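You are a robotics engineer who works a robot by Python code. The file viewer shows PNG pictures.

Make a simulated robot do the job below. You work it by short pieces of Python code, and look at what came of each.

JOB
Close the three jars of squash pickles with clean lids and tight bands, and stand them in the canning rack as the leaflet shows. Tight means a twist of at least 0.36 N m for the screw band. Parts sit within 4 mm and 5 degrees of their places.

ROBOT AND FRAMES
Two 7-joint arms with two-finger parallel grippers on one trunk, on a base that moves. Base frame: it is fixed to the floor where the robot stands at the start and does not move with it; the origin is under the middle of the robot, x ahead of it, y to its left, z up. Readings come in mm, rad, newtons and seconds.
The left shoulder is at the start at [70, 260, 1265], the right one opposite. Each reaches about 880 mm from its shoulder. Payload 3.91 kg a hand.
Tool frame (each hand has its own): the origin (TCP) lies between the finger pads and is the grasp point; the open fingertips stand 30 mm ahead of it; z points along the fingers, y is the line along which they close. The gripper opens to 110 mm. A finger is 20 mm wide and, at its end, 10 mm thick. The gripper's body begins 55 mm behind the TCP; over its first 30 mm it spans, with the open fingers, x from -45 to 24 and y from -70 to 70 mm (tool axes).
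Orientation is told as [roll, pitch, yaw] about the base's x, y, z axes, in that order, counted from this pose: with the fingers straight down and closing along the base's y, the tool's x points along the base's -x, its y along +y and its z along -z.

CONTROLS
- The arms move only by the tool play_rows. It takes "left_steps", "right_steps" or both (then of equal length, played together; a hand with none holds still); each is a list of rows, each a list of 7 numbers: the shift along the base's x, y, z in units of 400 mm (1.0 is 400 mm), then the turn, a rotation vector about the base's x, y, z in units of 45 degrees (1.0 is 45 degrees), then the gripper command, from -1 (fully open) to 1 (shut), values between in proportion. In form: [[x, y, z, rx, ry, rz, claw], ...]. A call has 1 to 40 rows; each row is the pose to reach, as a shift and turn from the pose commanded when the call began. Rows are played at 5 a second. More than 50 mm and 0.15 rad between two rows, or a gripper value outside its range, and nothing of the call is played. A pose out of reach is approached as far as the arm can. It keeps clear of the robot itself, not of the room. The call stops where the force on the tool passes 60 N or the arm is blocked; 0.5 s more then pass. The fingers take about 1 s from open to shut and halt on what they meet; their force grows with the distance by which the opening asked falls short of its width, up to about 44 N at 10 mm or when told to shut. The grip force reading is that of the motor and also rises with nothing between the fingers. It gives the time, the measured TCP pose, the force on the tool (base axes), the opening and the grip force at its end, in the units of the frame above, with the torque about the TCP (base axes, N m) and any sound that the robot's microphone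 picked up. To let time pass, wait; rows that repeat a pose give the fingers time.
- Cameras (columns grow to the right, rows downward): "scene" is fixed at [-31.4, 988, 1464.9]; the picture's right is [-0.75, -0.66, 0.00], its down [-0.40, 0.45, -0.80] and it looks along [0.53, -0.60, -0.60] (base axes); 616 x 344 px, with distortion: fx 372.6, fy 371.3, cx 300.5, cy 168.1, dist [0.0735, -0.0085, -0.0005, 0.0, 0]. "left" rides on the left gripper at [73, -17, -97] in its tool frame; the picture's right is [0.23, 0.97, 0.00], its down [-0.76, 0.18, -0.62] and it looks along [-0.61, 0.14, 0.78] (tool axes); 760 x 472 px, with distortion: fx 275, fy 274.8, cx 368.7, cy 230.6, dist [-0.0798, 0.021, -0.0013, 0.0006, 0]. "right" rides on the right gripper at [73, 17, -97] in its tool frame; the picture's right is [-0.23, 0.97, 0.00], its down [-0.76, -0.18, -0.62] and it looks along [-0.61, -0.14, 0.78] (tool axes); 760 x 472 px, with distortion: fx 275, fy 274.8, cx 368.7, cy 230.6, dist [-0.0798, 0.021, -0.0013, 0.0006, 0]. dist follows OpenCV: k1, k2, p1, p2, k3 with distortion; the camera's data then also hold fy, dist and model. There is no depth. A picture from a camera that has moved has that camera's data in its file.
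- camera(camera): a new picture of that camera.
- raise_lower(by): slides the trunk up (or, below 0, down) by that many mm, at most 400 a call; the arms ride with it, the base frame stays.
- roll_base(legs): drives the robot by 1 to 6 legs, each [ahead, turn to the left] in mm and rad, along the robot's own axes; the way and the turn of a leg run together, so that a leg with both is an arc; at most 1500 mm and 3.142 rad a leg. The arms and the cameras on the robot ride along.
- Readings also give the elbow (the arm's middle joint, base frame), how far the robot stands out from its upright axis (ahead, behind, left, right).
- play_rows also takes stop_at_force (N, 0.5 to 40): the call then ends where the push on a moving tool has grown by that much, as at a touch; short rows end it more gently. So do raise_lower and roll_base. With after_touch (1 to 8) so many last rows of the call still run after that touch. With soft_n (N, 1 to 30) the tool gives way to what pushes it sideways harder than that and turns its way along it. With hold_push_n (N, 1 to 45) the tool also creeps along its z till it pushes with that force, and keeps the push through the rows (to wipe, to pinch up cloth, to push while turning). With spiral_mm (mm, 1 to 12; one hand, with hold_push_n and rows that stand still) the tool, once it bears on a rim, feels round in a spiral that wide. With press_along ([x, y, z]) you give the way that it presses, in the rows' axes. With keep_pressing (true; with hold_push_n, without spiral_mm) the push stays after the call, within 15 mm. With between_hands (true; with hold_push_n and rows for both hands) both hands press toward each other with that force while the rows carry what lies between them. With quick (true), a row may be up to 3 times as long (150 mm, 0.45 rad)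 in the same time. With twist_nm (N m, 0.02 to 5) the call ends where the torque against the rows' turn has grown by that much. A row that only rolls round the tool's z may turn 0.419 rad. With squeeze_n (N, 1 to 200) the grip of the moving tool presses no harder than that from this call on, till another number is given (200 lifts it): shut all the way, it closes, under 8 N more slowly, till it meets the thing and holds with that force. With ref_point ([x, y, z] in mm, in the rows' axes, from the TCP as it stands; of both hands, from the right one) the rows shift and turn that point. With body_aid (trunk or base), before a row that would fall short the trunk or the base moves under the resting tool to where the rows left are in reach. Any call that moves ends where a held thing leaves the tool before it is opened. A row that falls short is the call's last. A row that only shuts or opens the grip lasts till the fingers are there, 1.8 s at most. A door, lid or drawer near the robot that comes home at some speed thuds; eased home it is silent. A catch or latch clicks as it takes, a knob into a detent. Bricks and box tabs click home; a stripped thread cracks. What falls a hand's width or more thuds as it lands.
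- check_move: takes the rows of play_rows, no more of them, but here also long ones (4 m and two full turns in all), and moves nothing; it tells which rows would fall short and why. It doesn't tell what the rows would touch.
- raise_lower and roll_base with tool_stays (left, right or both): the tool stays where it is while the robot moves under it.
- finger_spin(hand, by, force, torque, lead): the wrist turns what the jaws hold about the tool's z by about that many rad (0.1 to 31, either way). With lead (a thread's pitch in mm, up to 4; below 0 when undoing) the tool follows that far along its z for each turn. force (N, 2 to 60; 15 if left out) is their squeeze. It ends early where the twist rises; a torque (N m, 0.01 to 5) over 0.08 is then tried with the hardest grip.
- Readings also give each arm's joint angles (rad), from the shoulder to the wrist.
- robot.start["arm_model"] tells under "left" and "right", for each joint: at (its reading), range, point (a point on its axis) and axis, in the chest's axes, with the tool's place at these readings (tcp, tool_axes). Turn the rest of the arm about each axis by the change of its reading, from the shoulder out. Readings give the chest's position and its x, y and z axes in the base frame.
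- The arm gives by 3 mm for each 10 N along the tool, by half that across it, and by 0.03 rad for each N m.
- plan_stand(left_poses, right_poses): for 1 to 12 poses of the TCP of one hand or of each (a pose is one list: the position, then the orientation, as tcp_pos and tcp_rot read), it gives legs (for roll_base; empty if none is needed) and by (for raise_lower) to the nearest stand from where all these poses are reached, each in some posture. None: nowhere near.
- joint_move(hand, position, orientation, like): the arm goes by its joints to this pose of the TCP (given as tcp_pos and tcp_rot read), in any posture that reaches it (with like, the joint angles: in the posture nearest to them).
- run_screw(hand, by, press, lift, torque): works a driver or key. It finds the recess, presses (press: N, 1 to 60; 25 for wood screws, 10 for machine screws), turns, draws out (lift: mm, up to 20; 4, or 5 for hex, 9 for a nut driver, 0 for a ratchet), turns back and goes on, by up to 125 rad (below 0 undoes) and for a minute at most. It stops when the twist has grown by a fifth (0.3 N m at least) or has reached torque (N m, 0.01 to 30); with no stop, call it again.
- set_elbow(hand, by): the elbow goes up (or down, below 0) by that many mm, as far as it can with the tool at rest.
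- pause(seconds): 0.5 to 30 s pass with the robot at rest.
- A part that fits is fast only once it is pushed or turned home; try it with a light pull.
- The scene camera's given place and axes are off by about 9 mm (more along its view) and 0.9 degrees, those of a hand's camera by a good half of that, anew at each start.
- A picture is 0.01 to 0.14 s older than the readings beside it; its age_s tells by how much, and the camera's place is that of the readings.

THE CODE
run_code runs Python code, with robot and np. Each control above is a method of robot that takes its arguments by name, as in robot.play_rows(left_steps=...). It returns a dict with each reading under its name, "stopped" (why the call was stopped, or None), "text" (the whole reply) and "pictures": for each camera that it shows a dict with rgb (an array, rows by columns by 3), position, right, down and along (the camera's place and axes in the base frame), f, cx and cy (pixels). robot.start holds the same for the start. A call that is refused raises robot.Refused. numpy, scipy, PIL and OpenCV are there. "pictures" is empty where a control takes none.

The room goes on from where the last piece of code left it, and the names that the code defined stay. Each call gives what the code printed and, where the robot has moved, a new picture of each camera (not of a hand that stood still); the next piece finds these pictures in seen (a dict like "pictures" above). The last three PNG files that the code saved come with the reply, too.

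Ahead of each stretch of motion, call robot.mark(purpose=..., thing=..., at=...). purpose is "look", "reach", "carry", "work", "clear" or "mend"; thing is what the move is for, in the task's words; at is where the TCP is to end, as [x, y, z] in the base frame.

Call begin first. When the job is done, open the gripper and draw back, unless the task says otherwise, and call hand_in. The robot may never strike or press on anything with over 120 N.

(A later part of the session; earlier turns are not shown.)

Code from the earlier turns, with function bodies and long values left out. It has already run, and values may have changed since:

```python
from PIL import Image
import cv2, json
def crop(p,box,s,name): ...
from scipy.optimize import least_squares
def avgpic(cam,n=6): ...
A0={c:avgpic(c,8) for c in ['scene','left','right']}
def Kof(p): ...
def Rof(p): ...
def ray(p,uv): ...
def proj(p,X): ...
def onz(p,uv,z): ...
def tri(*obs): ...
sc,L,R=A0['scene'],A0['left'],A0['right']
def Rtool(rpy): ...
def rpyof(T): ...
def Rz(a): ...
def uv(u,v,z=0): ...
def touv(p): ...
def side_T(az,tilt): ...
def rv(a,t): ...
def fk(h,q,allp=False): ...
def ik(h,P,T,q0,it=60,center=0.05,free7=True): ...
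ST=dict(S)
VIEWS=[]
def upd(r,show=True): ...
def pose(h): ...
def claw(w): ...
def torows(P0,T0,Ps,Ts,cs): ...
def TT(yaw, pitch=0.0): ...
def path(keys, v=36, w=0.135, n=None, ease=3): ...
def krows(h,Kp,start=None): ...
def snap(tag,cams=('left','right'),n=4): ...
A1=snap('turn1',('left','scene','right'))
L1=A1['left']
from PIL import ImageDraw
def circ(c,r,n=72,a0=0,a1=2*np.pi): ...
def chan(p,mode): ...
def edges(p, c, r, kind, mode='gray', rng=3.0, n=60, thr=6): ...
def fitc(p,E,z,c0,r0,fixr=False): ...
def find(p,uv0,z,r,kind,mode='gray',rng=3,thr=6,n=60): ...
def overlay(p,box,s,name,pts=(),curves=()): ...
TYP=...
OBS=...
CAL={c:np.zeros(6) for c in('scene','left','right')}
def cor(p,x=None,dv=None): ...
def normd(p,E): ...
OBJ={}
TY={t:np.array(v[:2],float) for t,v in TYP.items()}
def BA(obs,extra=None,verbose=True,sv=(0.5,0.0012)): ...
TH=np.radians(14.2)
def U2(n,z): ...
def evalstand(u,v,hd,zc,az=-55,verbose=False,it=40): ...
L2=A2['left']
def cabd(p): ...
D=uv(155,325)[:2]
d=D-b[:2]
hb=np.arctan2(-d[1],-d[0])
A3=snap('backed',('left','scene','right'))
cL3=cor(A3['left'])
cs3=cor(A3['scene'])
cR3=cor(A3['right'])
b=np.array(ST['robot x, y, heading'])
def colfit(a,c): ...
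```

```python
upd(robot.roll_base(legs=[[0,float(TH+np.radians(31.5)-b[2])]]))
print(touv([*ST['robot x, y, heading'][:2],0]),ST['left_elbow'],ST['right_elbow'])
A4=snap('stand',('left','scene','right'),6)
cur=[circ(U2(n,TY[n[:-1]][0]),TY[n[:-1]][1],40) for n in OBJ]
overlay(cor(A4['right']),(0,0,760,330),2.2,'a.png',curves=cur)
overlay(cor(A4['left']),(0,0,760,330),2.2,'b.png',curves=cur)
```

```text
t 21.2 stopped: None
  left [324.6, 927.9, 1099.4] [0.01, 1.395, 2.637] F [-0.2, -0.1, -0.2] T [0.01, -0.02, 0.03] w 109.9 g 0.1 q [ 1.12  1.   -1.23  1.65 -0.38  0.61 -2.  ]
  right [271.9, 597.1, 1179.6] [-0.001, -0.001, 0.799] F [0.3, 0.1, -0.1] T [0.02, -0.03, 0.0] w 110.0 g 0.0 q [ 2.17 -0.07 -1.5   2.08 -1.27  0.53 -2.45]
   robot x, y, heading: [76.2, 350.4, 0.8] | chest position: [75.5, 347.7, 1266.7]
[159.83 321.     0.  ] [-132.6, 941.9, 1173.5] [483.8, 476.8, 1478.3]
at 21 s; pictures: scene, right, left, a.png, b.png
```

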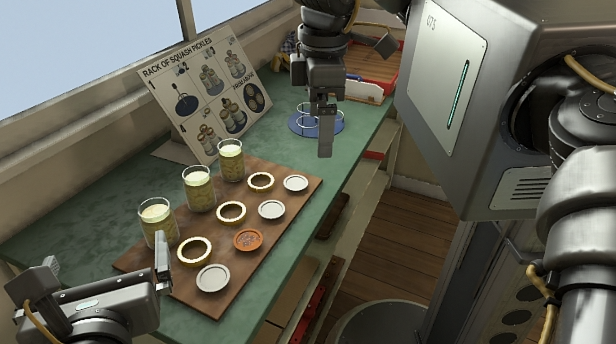

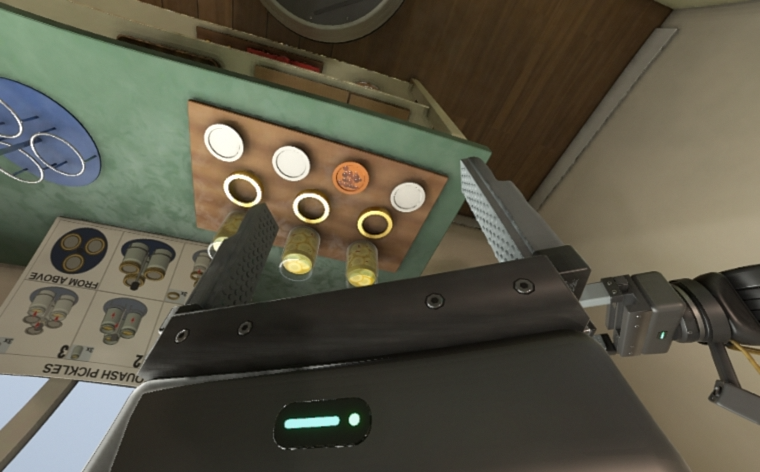

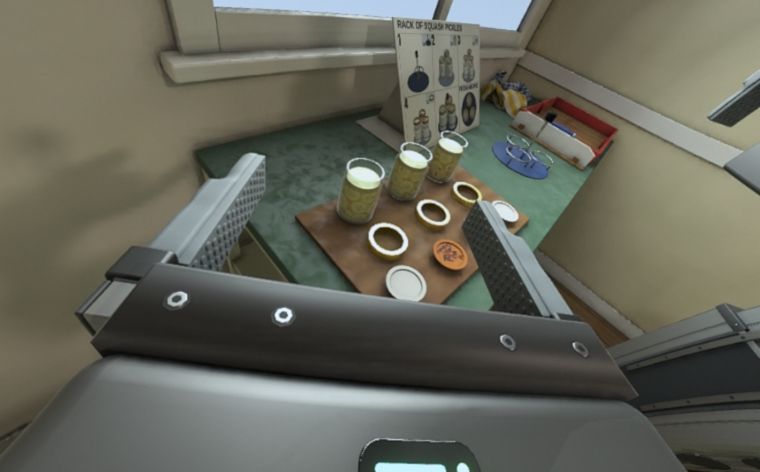

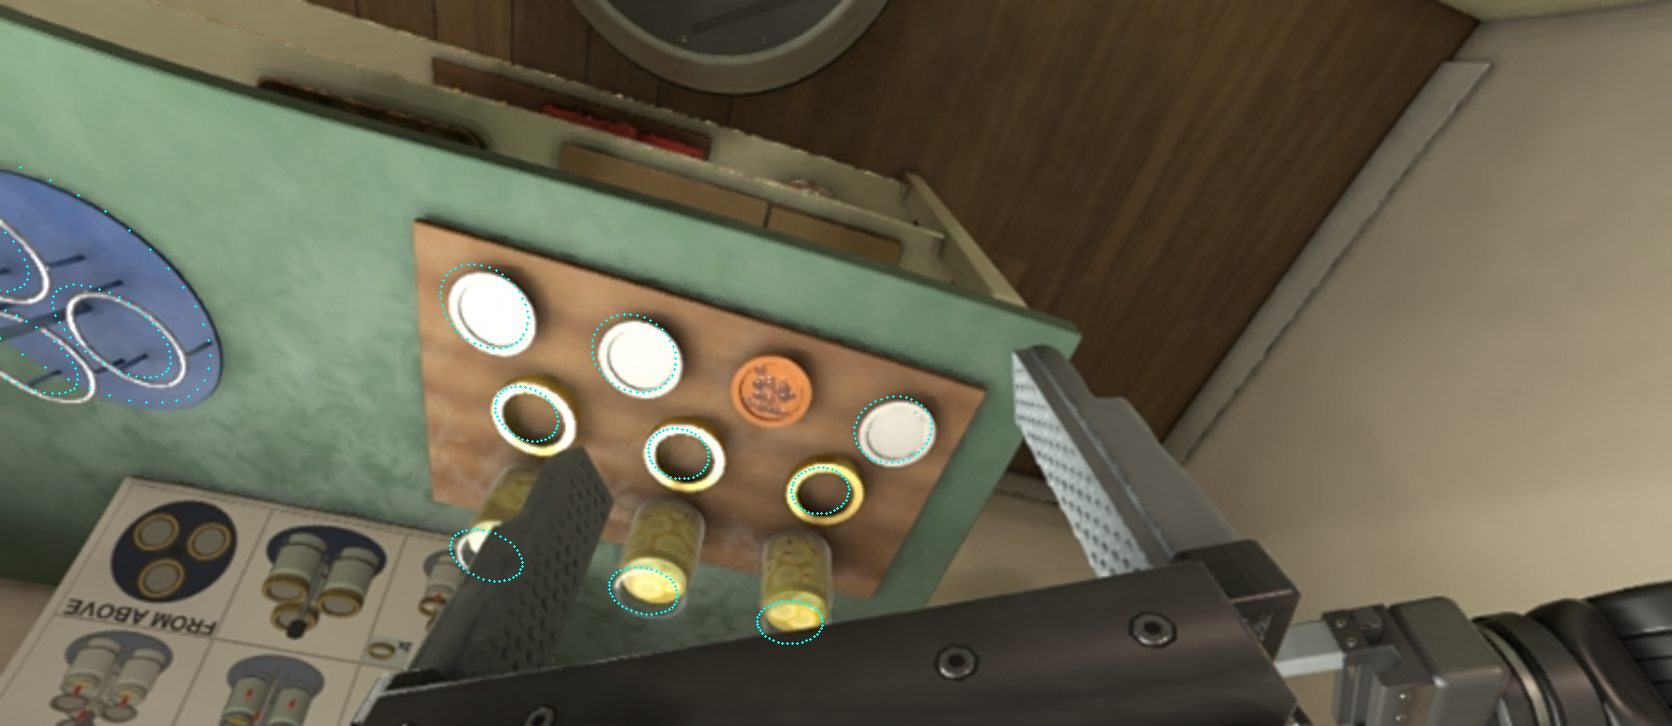

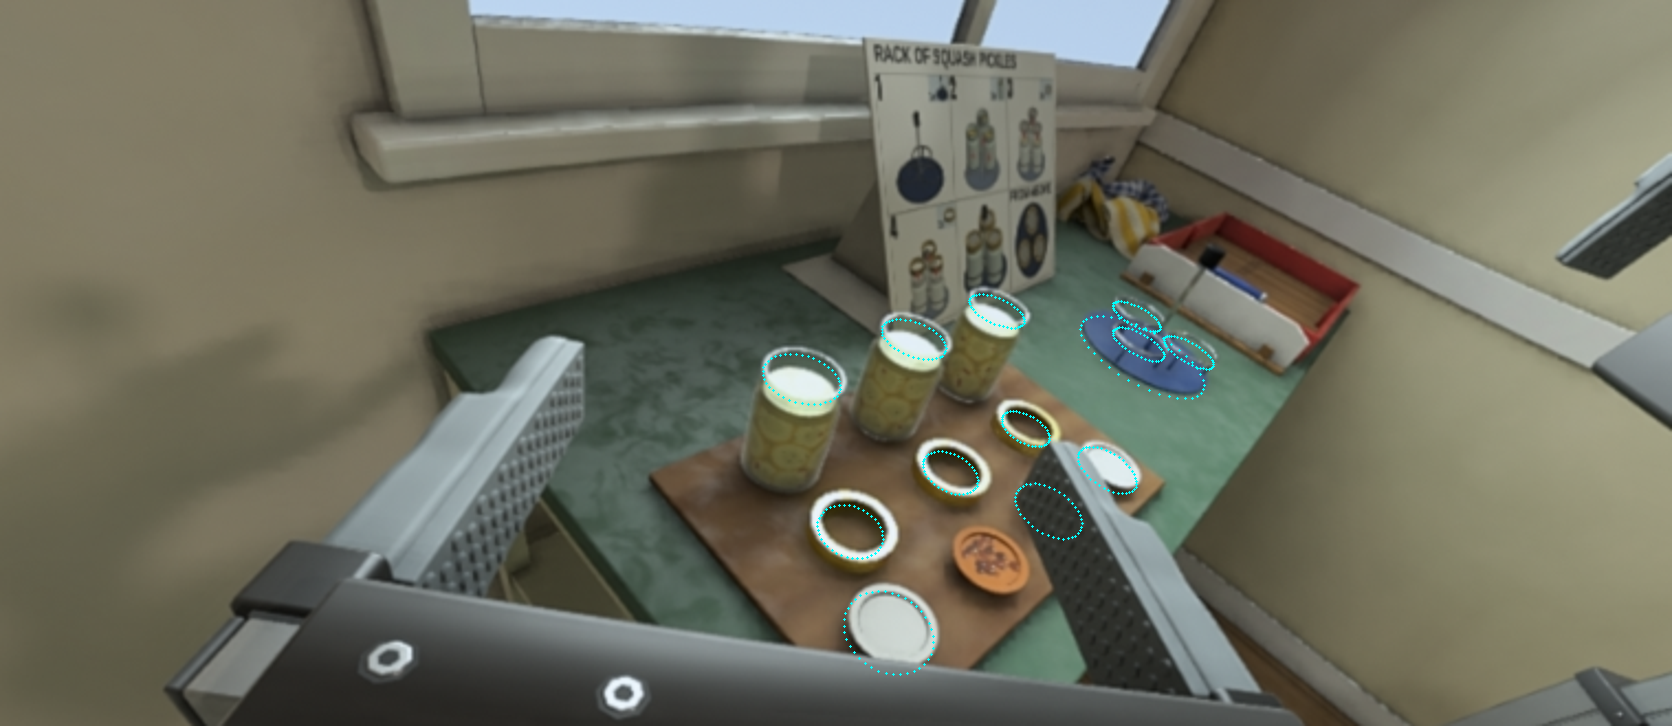

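```python
def observe(p,nm,rng=4,thr=4,n=60,sel=None,uv0=None,tol=1.0):
    z,r=TY[nm[:-1]]; kind,mode=TYP[nm[:-1]][2:]; cp=cor(p)
    c=U2(nm,z) if uv0 is None else onz(cp,uv0,z)
    for rg in(rng,rng*0.6,1.5,1.2):
        E=edges(cp,c,r,kind,mode,rg,n,thr)
        if sel is not None: E=E[sel(E)]
        c,r_,res=fitc(cp,E,z,c,r,fixr=True)
    E=E[np.abs(res)<tol]
    print(p['cam'],p['tag'],nm,'d',c[:2]-OBJ[nm],len(E),'med %.2f'%np.median(np.abs(res)))
    return (p,nm,E)
R4,L4=A4['right'],A4['left']
new=[observe(R4,n,5) for n in('lid1','lid2','lid3','bandi1','bandi2','bandi3')]+[observe(R4,'ringL',uv0=(57,154))]
new+=[observe(L4,n) for n in('bandi1','bandi2','bandi3','rim1','rim2','rim3')]+[observe(L4,'lid3',5,sel=lambda E:E[:,1]<298)]
overlay(R4,(20,100,440,290),3.5,'a.png',[o[2] for o in new if o[0] is R4])
overlay(L4,(320,120,540,310),5,'b.png',[o[2] for o in new if o[0] is L4])
OBS+=new
BA(OBS,verbose=2);
for v in (L,R,L1,R4,L4): print(v['dv'][:3],np.degrees(v['dv'][3:]))
```

```text
right stand lid1 d [2.73 6.81] 60 med 0.16
right stand lid2 d [2.23 6.35] 60 med 0.17
right stand lid3 d [1.5  5.55] 60 med 0.15
right stand bandi1 d [2.67 7.07] 58 med 0.37
right stand bandi2 d [1.93 6.56] 60 med 0.40
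right stand bandi3 d [1.24 6.25] 60 med 0.22
right stand ringL d [3.4  8.75] 60 med 0.23
left stand bandi1 d [  6.53 -10.98] 54 med 0.32
left stand bandi2 d [ 5.5  -8.35] 60 med 0.10
left stand bandi3 d [ 4.72 -6.58] 60 med 0.20
left stand rim1 d [  9.33 -11.24] 35 med 0.67
left stand rim2 d [ 7.42 -8.38] 38 med 0.57
left stand rim3 d [ 6.21 -5.97] 56 med 0.42
left stand lid3 d [ 4.56 -7.02] 45 med 0.19
cost 79.02229710744069
left [-1.73 -0.67  0.62] [0.22 0.17 0.36] sd [0.44 0.76 0.87] [0.09 0.06 0.08]
right [  1.88   0.36 -10.5 ] [-0.02 -0.15  0.72] sd [0.72 1.11 0.91] [0.1  0.07 0.08]
scene [-0.88  3.12 -6.45] [-0.71  0.13 -0.25] sd [1.73 1.77 1.45] [0.09 0.1  0.12]
bandi z,r [844.36  26.17] sd [0.86 0.07]
disc z,r [822.95  96.17] sd [1.06 0.22]
lid z,r [844.41  32.53] sd [0.83 0.06]
rim z,r [928.28  29.05] sd [0.86 0.11]
ring z,r [853.15  37.62] sd [0.94 0.08]
bandi1 [540.68 494.02] uv [645.34 346.29] sd [0.6  0.56]
bandi2 [509.56 620.4 ] uv [646.18 476.44] sd [0.62 0.54]
bandi3 [478.2  746.63] uv [646.74 606.51] sd [0.69 0.57]
disc0 [644.3  139.05] uv [658.73 -23.25] sd [0.93 0.9 ]
lid1 [466.5  439.67] uv [560.1 311.8] sd [0.5  0.51]
lid2 [443.04 551.69] uv [564.83 426.15] sd [0.52 0.48]
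lid3 [391.89 764.27] uv [567.39 644.78] sd [0.63 0.55]
rim1 [626.92 514.8 ] uv [734.05 345.28] sd [0.82 0.8 ]
rim2 [595.35 641.34] uv [734.49 475.7 ] sd [0.73 0.64]
rim3 [563.55 767.75] uv [734.67 606.05] sd [0.84 0.7 ]
ringF [694.18 122.04] uv [702.91 -51.98] sd [0.95 0.94]
ringL [635.03 190.38] uv [662.33  28.79] sd [0.81 0.8 ]
ringN [605.73 105.1 ] uv [613.  -46.7] sd [0.83 0.89]
scene turn1 lid1 55 rms 0.10 mean -0.01
scene turn1 lid2 60 rms 0.09 mean -0.05
scene turn1 lid3 60 rms 0.10 mean -0.04
scene turn1 bandi1 60 rms 0.10 mean 0.01
scene turn1 bandi2 60 rms 0.11 mean 0.02
scene turn1 bandi3 60 rms 0.13 mean 0.09
scene turn1 rim1 60 rms 0.15 mean -0.06
scene turn1 rim2 60 rms 0.15 mean -0.05
scene turn1 rim3 60 rms 0.14 mean 0.04
scene turn1 ringL 52 rms 0.10 mean -0.01
scene turn1 ringF 46 rms 0.14 mean -0.06
left start lid1 60 rms 0.09 mean 0.02
left start lid2 60 rms 0.06 mean 0.00
left start lid3 60 rms 0.10 mean 0.05
left start bandi1 60 rms 0.11 mean 0.03
left start bandi2 60 rms 0.09 mean 0.02
left start rim2 55 rms 0.20 mean -0.09
left start ringN 60 rms 0.13 mean -0.02
right start lid1 60 rms 0.14 mean 0.10
right start lid2 60 rms 0.14 mean 0.07
right start bandi1 60 rms 0.15 mean 0.10
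right start ringN 60 rms 0.10 mean -0.01
right start ringF 57 rms 0.12 mean -0.04
right start ringL 42 rms 0.26 mean 0.09
right start disc0 41 rms 0.11 mean 0.03
left turn1 lid1 35 rms 0.10 mean -0.06
left turn1 ringN 60 rms 0.13 mean 0.04
left turn1 ringL 60 rms 0.10 mean 0.01
left turn1 ringF 55 rms 0.11 mean 0.02
left turn1 disc0 56 rms 0.15 mean 0.01
right stand lid1 60 rms 0.10 mean 0.03
right stand lid2 60 rms 0.10 mean 0.01
right stand lid3 60 rms 0.07 mean -0.02
right stand bandi1 58 rms 0.12 mean -0.04
right stand bandi2 60 rms 0.12 mean -0.07
right stand bandi3 60 rms 0.09 mean 0.00
right stand ringL 60 rms 0.12 mean 0.00
left stand bandi1 54 rms 0.17 mean -0.14
left stand bandi2 60 rms 0.10 mean -0.08
left stand bandi3 60 rms 0.11 mean -0.02
left stand rim1 35 rms 0.09 mean 0.01
left stand rim2 38 rms 0.12 mean -0.01
left stand rim3 56 rms 0.11 mean 0.03
left stand lid3 45 rms 0.11 mean -0.03
[ 0.1  -0.37  0.05] [ 0.06 -0.06  0.03]
[ 0.48  0.33 -0.14] [-0.06  0.07 -0.02]
[0.2  0.26 0.08] [-0.03  0.08 -0.08]
[-0.43 -0.32 -0.12] [ 0.06 -0.08  0.06]
[-0.34  0.09 -0.11] [-0.02 -0.01  0.07]
at 21 s; pictures: a.png, b.png
```

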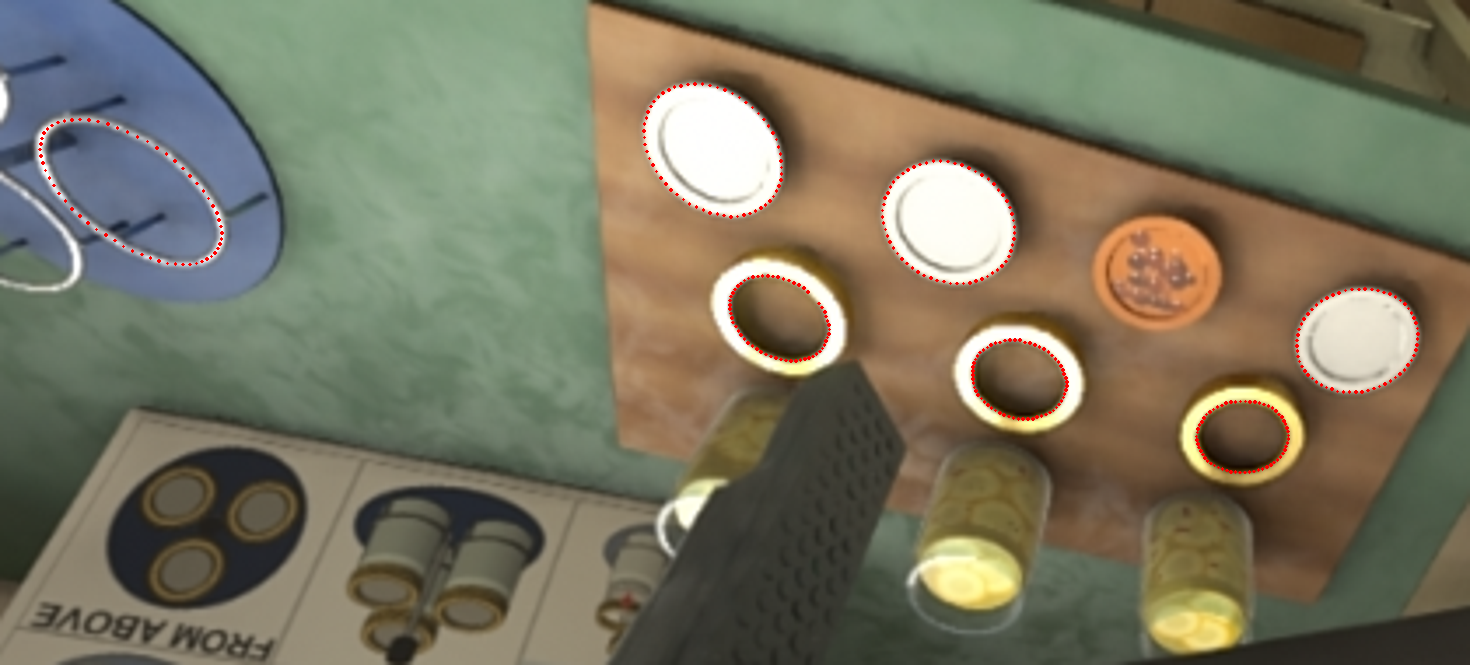

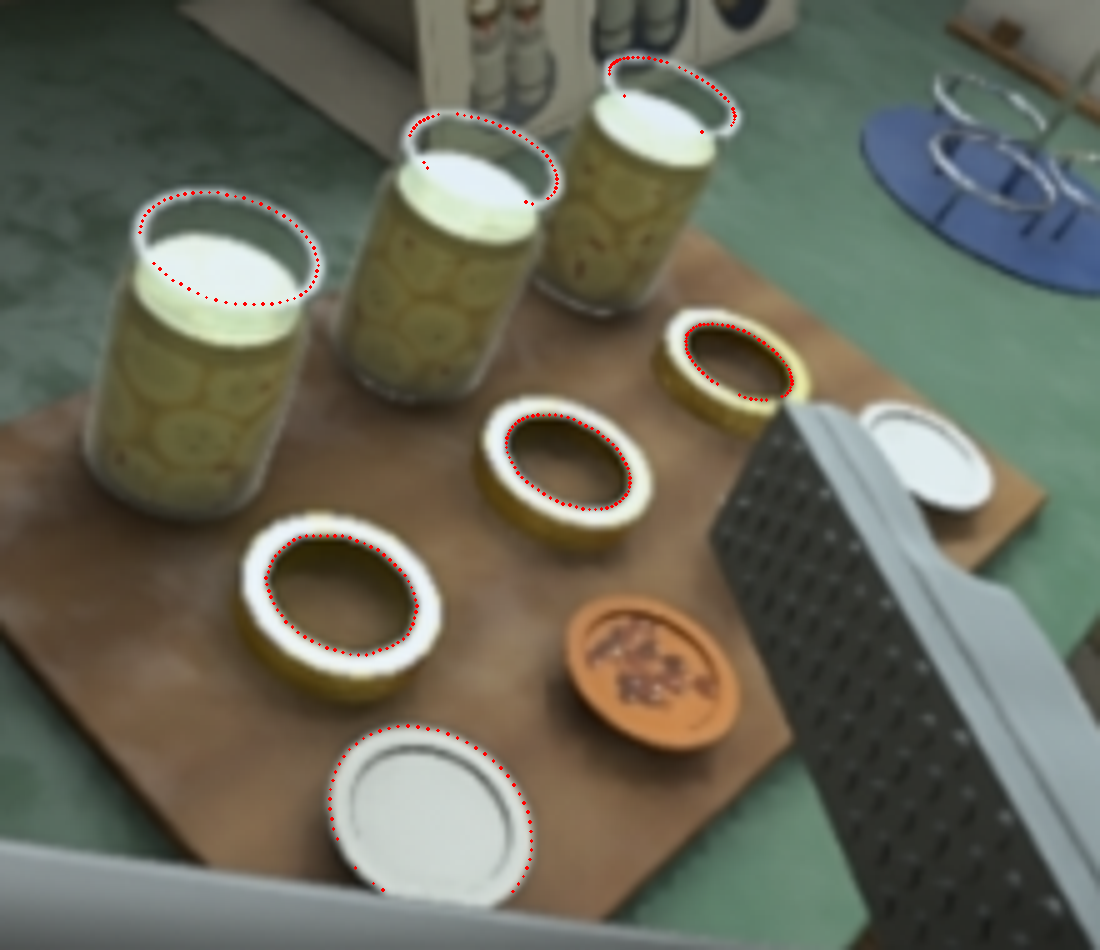

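```python
import inspect
PRI={'scene':np.array([5,5,12,.009,.009,.009]),'left':np.array([3,3,8,.005,.005,.006]),'right':np.array([3,3,8,.005,.005,.008])}
def BA(obs,extra=None,verbose=True,sv=(0.5,0.0012),only=None):
    names=sorted({o[1] for o in obs}); types=sorted({n[:-1] for n in names}); cams=sorted({o[0]['cam'] for o in obs})
    views=[]
    for o in obs:
        if o[0]['cam']!='scene' and not any(o[0] is v for v in views): views.append(o[0])
    for p,nm,E in obs:
        if nm not in OBJ: OBJ[nm]=onz(cor(p),E,TY[nm[:-1]][0]).mean(0)[:2]
    x0=np.concatenate([CAL[c] for c in cams]+[OBJ[n] for n in names]+[TY[t] for t in types]+[v.get('dv',np.zeros(6)) for v in views])
    ic={c:6*i for i,c in enumerate(cams)}; b=6*len(cams); io={n:b+2*i for i,n in enumerate(names)}; b+=2*len(names); it={t:b+2*i for i,t in enumerate(types)}; b+=2*len(types)
    iv={id(v):b+6*i for i,v in enumerate(views)}
    pre=[(p,nm,normd(p,E),Rof(p),np.array(p['position'])) for p,nm,E in obs]
    def one(o_,x):
        p,nm,N,Rc,o=o_
        d6=x[ic[p['cam']]:][:6]+(x[iv[id(p)]:][:6] if id(p) in iv else 0)
        Rn=Rc@cv2.Rodrigues(d6[3:].copy())[0]; oo=o+Rc@d6[:3]
        z,r=x[it[nm[:-1]]:][:2]; c=x[io[nm]:][:2]
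        D=N@Rn.T; lam=(z-oo[2])/D[:,2]; X=oo[:2]+D[:,:2]*lam[:,None]
        dv=X-c; rr=np.linalg.norm(dv,axis=1); n=dv/rr[:,None]
        n3=np.c_[n,-(n*D[:,:2]).sum(1)/D[:,2]]*lam[:,None]
        gpx=np.linalg.norm(n3@Rn[:,:2],axis=1)/p['f']
        e=(rr-r)/gpx
        return e/np.sqrt(1+np.abs(e)/0.4)
    wt=lambda e:e/0.15*np.sqrt(4/len(e))
    def tail(x):
        out=[x[ic[c]:][:6]/PRI[c] for c in cams]+[x[iv[id(v)]:][:6]/np.repeat(sv,3) for v in views]
        if extra: out.append(np.array(extra({c:x[ic[c]:][:6] for c in cams},{n:x[io[n]:][:2] for n in names},{t:x[it[t]:][:2] for t in types})))
        return np.concatenate(out)
    f=lambda x:np.concatenate([wt(one(o_,x)) for o_ in pre]+[tail(x)])
    def jac(x):
        Js=[]
        for o_ in pre:
            p,nm=o_[:2]; e0=wt(one(o_,x)); J=np.zeros((len(e0),len(x)))
            for k in [*range(ic[p['cam']],ic[p['cam']]+6),io[nm],io[nm]+1,it[nm[:-1]],it[nm[:-1]]+1]:
                h=1e-6 if ic[p['cam']]+3<=k<ic[p['cam']]+6 else 1e-3
                y=x.copy();y[k]+=h;J[:,k]=(wt(one(o_,y))-e0)/h
            if id(p) in iv: J[:,iv[id(p)]:iv[id(p)]+6]=J[:,ic[p['cam']]:ic[p['cam']]+6]
            Js.append(J)
        t0_=tail(x);J=np.zeros((len(t0_),len(x)))
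        for k in range(len(x)):
            y=x.copy();y[k]+=1e-5;J[:,k]=(tail(y)-t0_)/1e-5
        return np.vstack(Js+[J])
    o=least_squares(f,x0,jac=jac,x_scale='jac',max_nfev=40); x=o.x
    sd=np.sqrt(np.diag(np.linalg.pinv(o.jac.T@o.jac)))
    for c in cams: CAL[c]=x[ic[c]:][:6].copy()
    for n in names: OBJ[n]=x[io[n]:][:2].copy()
    for t in types: TY[t]=x[it[t]:][:2].copy()
    for v in views: v['dv']=x[iv[id(v)]:][:6].copy()
    if verbose:
        print('cost',o.cost)
        for c in cams: print(c,CAL[c][:3],np.degrees(CAL[c][3:]),'sd',sd[ic[c]:][:3],np.degrees(sd[ic[c]+3:][:3]))
        for t in types: print(t,'z,r',TY[t],'sd',sd[it[t]:][:2])
        for n in names:
            if only is None or n in only: print(n,OBJ[n],'sd',sd[io[n]:][:2])
        if verbose>1:
            for o_ in pre[-int(verbose):]:
                e=one(o_,x); print(o_[0]['cam'],o_[0]['tag'],o_[1],len(e),'rms %.2f mean %.2f'%(np.sqrt(np.mean(e**2)),e.mean()))
    return o
BA(OBS);
def toolpts(p,X): return np.array(X,float)@Rtool(p['rpy']).T+p['tcp']
def fing(p):
    w=p['w']/2; out=[]
    for s in(-1,1):
        for x in(-10,10): out.append(toolpts(p,[[x,s*w,z] for z in np.arange(-30,30.1,3)]))
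        out.append(toolpts(p,[[x,s*w,30] for x in np.arange(-10,10.1,2)]))
        out.append(toolpts(p,[[10,s*(w+y),30] for y in np.arange(0,10.1,2)]))
    return out
overlay(cor(R4),(190,140,560,320),4,'a.png',curves=fing(R4))
overlay(cor(L1),(190,140,560,320),4,'b.png',curves=fing(L1))
```

```text
cost 71.46447667589763
left [-1.79 -0.49  0.08] [0.22 0.17 0.38] sd [0.44 0.76 0.93] [0.09 0.06 0.08]
right [  1.87   0.5  -11.39] [-0.03 -0.16  0.75] sd [0.72 1.1  0.97] [0.1  0.07 0.08]
scene [-0.91  2.61 -7.51] [-0.73  0.14 -0.25] sd [1.7  1.74 1.52] [0.09 0.1  0.12]
bandi z,r [844.71  26.19] sd [0.88 0.07]
disc z,r [823.25  96.23] sd [1.08 0.22]
lid z,r [844.77  32.55] sd [0.86 0.06]
rim z,r [928.7   29.07] sd [0.88 0.11]
ring z,r [853.47  37.64] sd [0.96 0.08]
bandi1 [540.66 494.03] sd [0.6  0.56]
bandi2 [509.55 620.51] sd [0.63 0.55]
bandi3 [478.18 746.85] sd [0.7  0.59]
disc0 [644.26 138.81] sd [0.94 0.91]
lid1 [466.41 439.67] sd [0.5  0.51]
lid2 [442.96 551.75] sd [0.53 0.49]
lid3 [391.81 764.52] sd [0.65 0.57]
rim1 [626.98 514.8 ] sd [0.83 0.81]
rim2 [595.4  641.44] sd [0.73 0.66]
rim3 [563.57 767.96] sd [0.85 0.72]
ringF [694.16 121.79] sd [0.95 0.95]
ringL [634.99 190.19] sd [0.81 0.81]
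ringN [605.65 104.87] sd [0.83 0.89]
at 21 s; pictures: a.png, b.png
```

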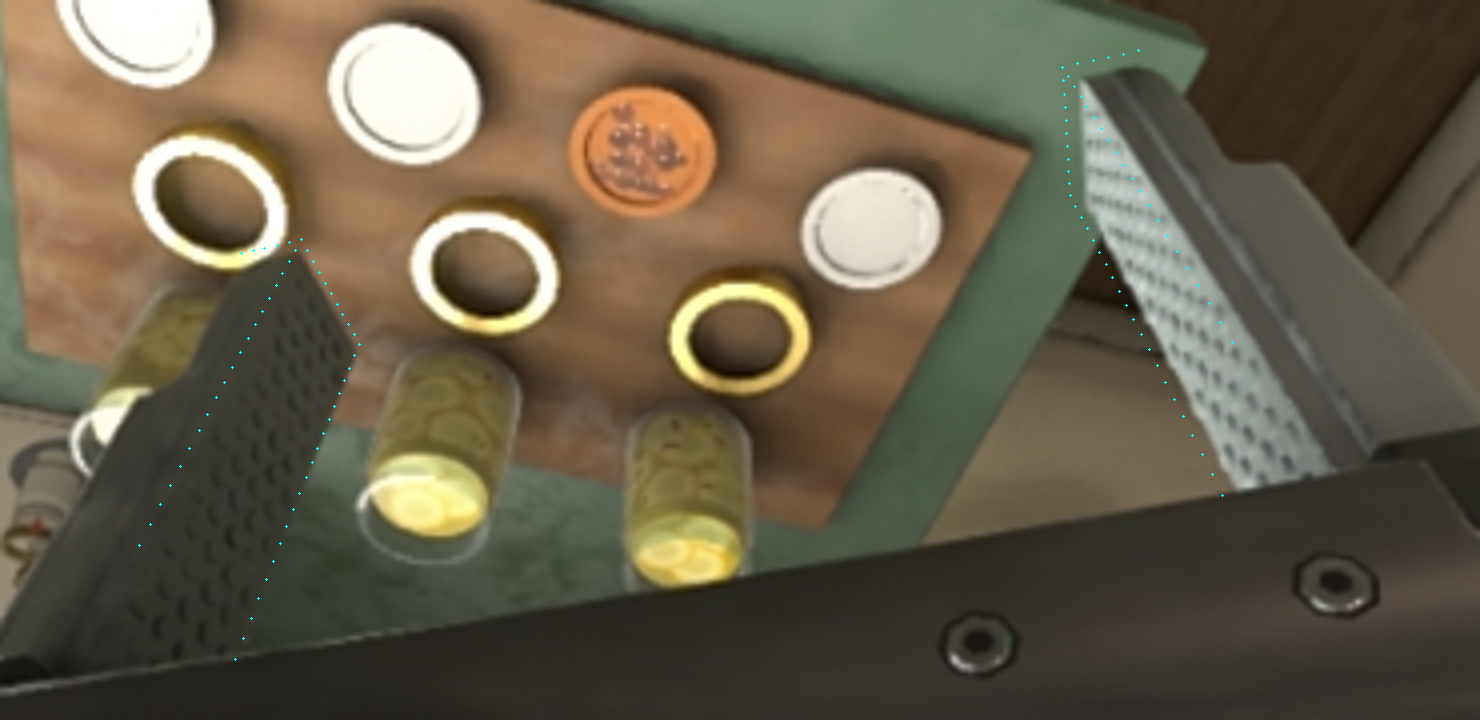

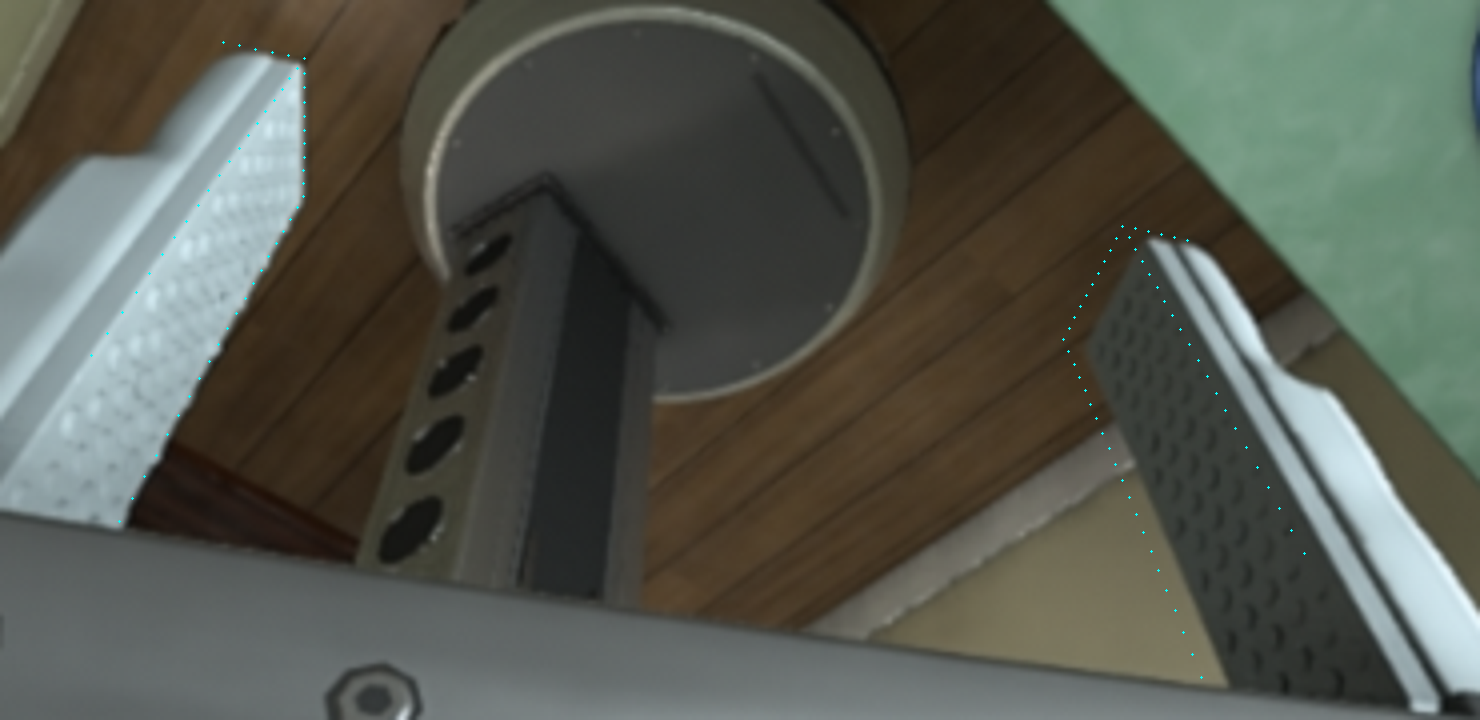

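```python
for c in('left','right'):
    for p in VIEWS:
        if p['cam']==c:
            T=Rtool(p['rpy']); print(c,p['tag'],T.T@(p['position']-p['tcp']),(T.T@Rof(p)).T.round(3).tolist())
def tile(items,name,s=12,h=14):
    ims=[]
    for p,(u,v) in items:
        im=Image.fromarray(p['rgb']).crop((u-h,v-h,u+h,v+h)).resize((2*h*s,2*h*s),Image.BICUBIC); d=ImageDraw.Draw(im)
        d.text((2,2),'%d,%d'%(u-h,v-h),fill=(255,0,0)); ims.append(im)
    W=Image.new('RGB',(ims[0].width*4,ims[0].height*((len(ims)+3)//4)))
    for i,im in enumerate(ims): W.paste(im,((i%4)*im.width,(i//4)*im.height))
    W.save(name)
tile([(R,(264,202)),(R,(279,229)),(A3['right'],(459,160)),(R,(461,191)),(L1,(265,156)),(L1,(265,190)),(L2,(476,199)),(L2,(461,226))],'a.png')
```

```text
left start [ 71.77 -17.75 -97.29] [[0.228, 0.974, 0.002], [-0.761, 0.18, -0.623], [-0.607, 0.141, 0.782]]
left turn1 [ 73.54 -15.93 -99.48] [[0.227, 0.974, 0.001], [-0.761, 0.178, -0.623], [-0.607, 0.141, 0.782]]
left side [ 71.69 -17.14 -98.46] [[0.227, 0.974, 0.001], [-0.761, 0.178, -0.624], [-0.608, 0.141, 0.781]]
left backed [ 74.04 -17.6  -98.41] [[0.227, 0.974, 0.003], [-0.761, 0.18, -0.623], [-0.608, 0.14, 0.782]]
left stand [ 73.26 -18.09 -96.64] [[0.229, 0.973, 0.001], [-0.761, 0.18, -0.623], [-0.607, 0.142, 0.782]]
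right start [ 73.7  18.2 -96.8] [[-0.229, 0.974, 0.001], [-0.762, -0.179, -0.622], [-0.606, -0.143, 0.783]]
right turn1 [ 73.7  18.2 -96.8] [[-0.229, 0.974, 0.001], [-0.762, -0.178, -0.622], [-0.606, -0.143, 0.783]]
right side [ 73.8  18.3 -96.8] [[-0.228, 0.974, 0.001], [-0.762, -0.178, -0.622], [-0.606, -0.143, 0.783]]
right backed [ 73.28  16.47 -98.57] [[-0.226, 0.974, 0.0], [-0.762, -0.176, -0.623], [-0.607, -0.141, 0.782]]
right stand [ 72.18  20.4  -97.39] [[-0.227, 0.974, -0.001], [-0.762, -0.178, -0.623], [-0.607, -0.141, 0.782]]
at 21 s; pictures: a.png
```

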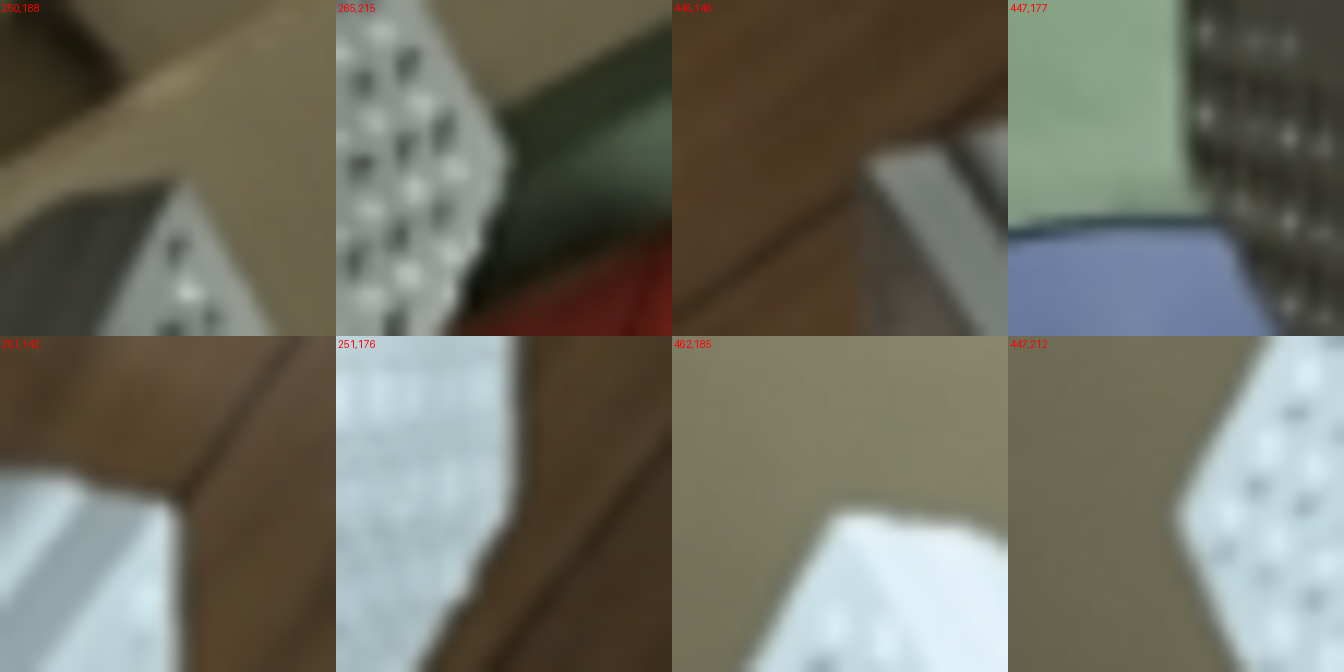

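```python
NOM={}
for c,sg in(('left',-1),('right',1)):
    M=np.mean([Rtool(p['rpy']).T@Rof(p) for p in VIEWS if p['cam']==c],0)
    q=dict(A0[c]); q['position']=np.array([73.,17*sg,-97.3]); q['right'],q['down'],q['along']=M.T; NOM[c]=q
FC={'right':[(264.8,202.3),(279.3,227.6),(460.5,158.7),(461.6,191.3)],'left':[(265.4,155.3),(265.4,190.0),(475.3,199.0),(460.3,226.7)]}
FG=np.array([10,56,30.])
def fx(cal,obj=None,ty=None,fg=None):
    g=FG if fg is None else fg
    X=np.array([[1,-1,1],[-1,-1,1],[1,1,1],[-1,1,1]])*g
    return np.concatenate([(proj(cor(NOM[c],cal[c]),X)-FC[c]).ravel()/0.6 for c in FC])
for p in VIEWS:
    if p['cam']!='scene':
        p['pos_given']=np.array(p['position']); p['pos_tcp']=p['tcp']+Rtool(p['rpy'])@NOM[p['cam']]['position']
for a in(0,0.5,1):
    for p in VIEWS:
        if p['cam']!='scene': p['position']=(1-a)*p['pos_given']+a*p['pos_tcp']
    o=BA(OBS,verbose=False); g=least_squares(lambda g:fx(CAL,fg=g),FG)
    print(a,o.cost,CAL['left'][:3],CAL['right'][:3],TY['lid'],'fingers',g.x,g.cost)
for p in VIEWS:
    if p['cam']!='scene': p['position']=p['pos_given']
for fg in([10,55,30],[10,55.5,30],[10,56,30],[10,56.5,30],[10,56,29]):
    FG=np.array(fg,float); o=BA(OBS,extra=fx,verbose=False,sv=(0.8,0.0012)); print(fg,o.cost,CAL['left'][:3],CAL['right'][:3],TY['lid'],(fx(CAL)*0.6).round(1))
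```

```text
0 71.4644765809936 [-1.79 -0.49  0.08] [  1.87   0.5  -11.39] [844.77  32.55] fingers [ 9.9  55.43 28.47] 106.73137504647696
0.5 70.64531571460651 [-2.04 -0.55  0.31] [  3.53  -0.19 -11.26] [845.06  32.5 ] fingers [ 9.9  55.67 29.12] 13.861476701691593
1 71.91728074367651 [-2.29 -0.61  0.55] [  5.19  -0.89 -11.14] [845.34  32.44] fingers [ 9.89 55.94 29.82] 24.571736319010114
[10, 55, 30] 80.5698787681706 [-2.04 -1.05  1.96] [ 4.05 -1.46 -8.18] [843.62  32.46] [ 0.4 -0.4  0.7  0.8 -0.4 -0.3 -0.  -0.3  0.2 -0.2 -0.1  0.4  0.1 -0.5 -0.5  0.5]
[10, 55.5, 30] 77.18618183075971 [-2.08 -0.92  0.8 ] [ 4.1  -1.34 -9.44] [844.32  32.49] [ 0.3 -0.3  0.5  0.7 -0.3 -0.1  0.  -0.4  0.1 -0.1 -0.1  0.2  0.1 -0.4 -0.3  0.4]
[10, 56, 30] 75.67895990465755 [-2.11 -0.78 -0.37] [  4.15  -1.22 -10.69] [845.01  32.51] [ 0.3 -0.2  0.4  0.6 -0.2 -0.   0.1 -0.6 -0.  -0.  -0.2 -0.   0.2 -0.2 -0.1  0.3]
[10, 56.5, 30] 76.0162929018695 [-2.15 -0.64 -1.53] [  4.2   -1.1  -11.94] [845.71  32.53] [ 0.2 -0.1  0.2  0.5 -0.2  0.1  0.2 -0.7 -0.1  0.1 -0.3 -0.2  0.2 -0.1  0.   0.2]
[10, 56, 29] 75.20932579574297 [-2.11 -0.12 -1.08] [  4.15  -0.57 -11.43] [845.49  32.53] [ 0.3 -0.2  0.3  0.6 -0.2 -0.   0.1 -0.5 -0.  -0.  -0.3 -0.   0.2 -0.2 -0.1  0.4]
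at 21 s; pictures: none, as the robot has not moved
```

```python
def prep(p):
    if p['cam']!='scene':
        p.setdefault('pos_given',np.array(p['position'])); p['pos_tcp']=p['tcp']+Rtool(p['rpy'])@NOM[p['cam']]['position']
        p['position']=0.5*(p['pos_given']+p['pos_tcp'])
    return p
for p in VIEWS: prep(p)
_snap=snap
def snap(tag,cams=('left','right'),n=4):
    o=_snap(tag,cams,n)
    for p in o.values(): prep(p)
    return o
FG=np.array([10,56,29.7]); BA(OBS,extra=fx,sv=(0.7,0.0012))
def grid(ph,y=0):
    g=[]
    for x in(-45,-24,0,24,73,100): g.append(toolpts(ph,[[x,y,z] for z in np.arange(-140,31,2.5)]))
    for z in(30,0,-55,-85,-110,-135): g.append(toolpts(ph,[[x,y,z] for x in np.arange(-50,101,2.5)]))
    return g
overlay(cor(A4['scene']),(270,0,420,165),6.5,'a.png',curves=grid(R4))
overlay(cor(A1['scene']),(290,0,400,125),8,'b.png',curves=grid(L1))
overlay(cor(R4),(560,240,760,440),5,'c.png',curves=grid(L4))
```

```text
cost 72.76573706762056
left [-2.19 -0.62 -0.47] [0.19 0.21 0.32] sd [0.23 0.27 0.38] [0.07 0.06 0.07]
right [  4.14  -0.91 -10.95] [-0.07 -0.12  0.66] sd [0.29 0.32 0.42] [0.09 0.08 0.07]
scene [ 0.17  2.75 -7.29] [-0.74  0.08 -0.29] sd [1.69 1.72 1.24] [0.09 0.1  0.11]
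bandi z,r [845.21  26.15] sd [0.75 0.07]
disc z,r [824.14  95.93] sd [0.95 0.21]
lid z,r [845.19  32.49] sd [0.72 0.06]
rim z,r [929.03  29.02] sd [0.71 0.11]
ring z,r [854.25  37.53] sd [0.78 0.08]
bandi1 [539.48 494.75] sd [0.62 0.49]
bandi2 [508.31 620.98] sd [0.63 0.48]
bandi3 [476.88 747.12] sd [0.66 0.53]
disc0 [643.05 140.74] sd [0.91 0.8 ]
lid1 [465.48 440.42] sd [0.53 0.46]
lid2 [441.95 552.22] sd [0.54 0.44]
lid3 [390.63 764.63] sd [0.58 0.52]
rim1 [625.68 515.55] sd [0.86 0.73]
rim2 [594.05 642.02] sd [0.74 0.55]
rim3 [562.17 768.37] sd [0.81 0.61]
ringF [692.83 123.84] sd [0.92 0.81]
ringL [633.74 191.98] sd [0.8 0.7]
ringN [604.63 106.82] sd [0.81 0.78]
at 21 s; pictures: a.png, b.png, c.png
```

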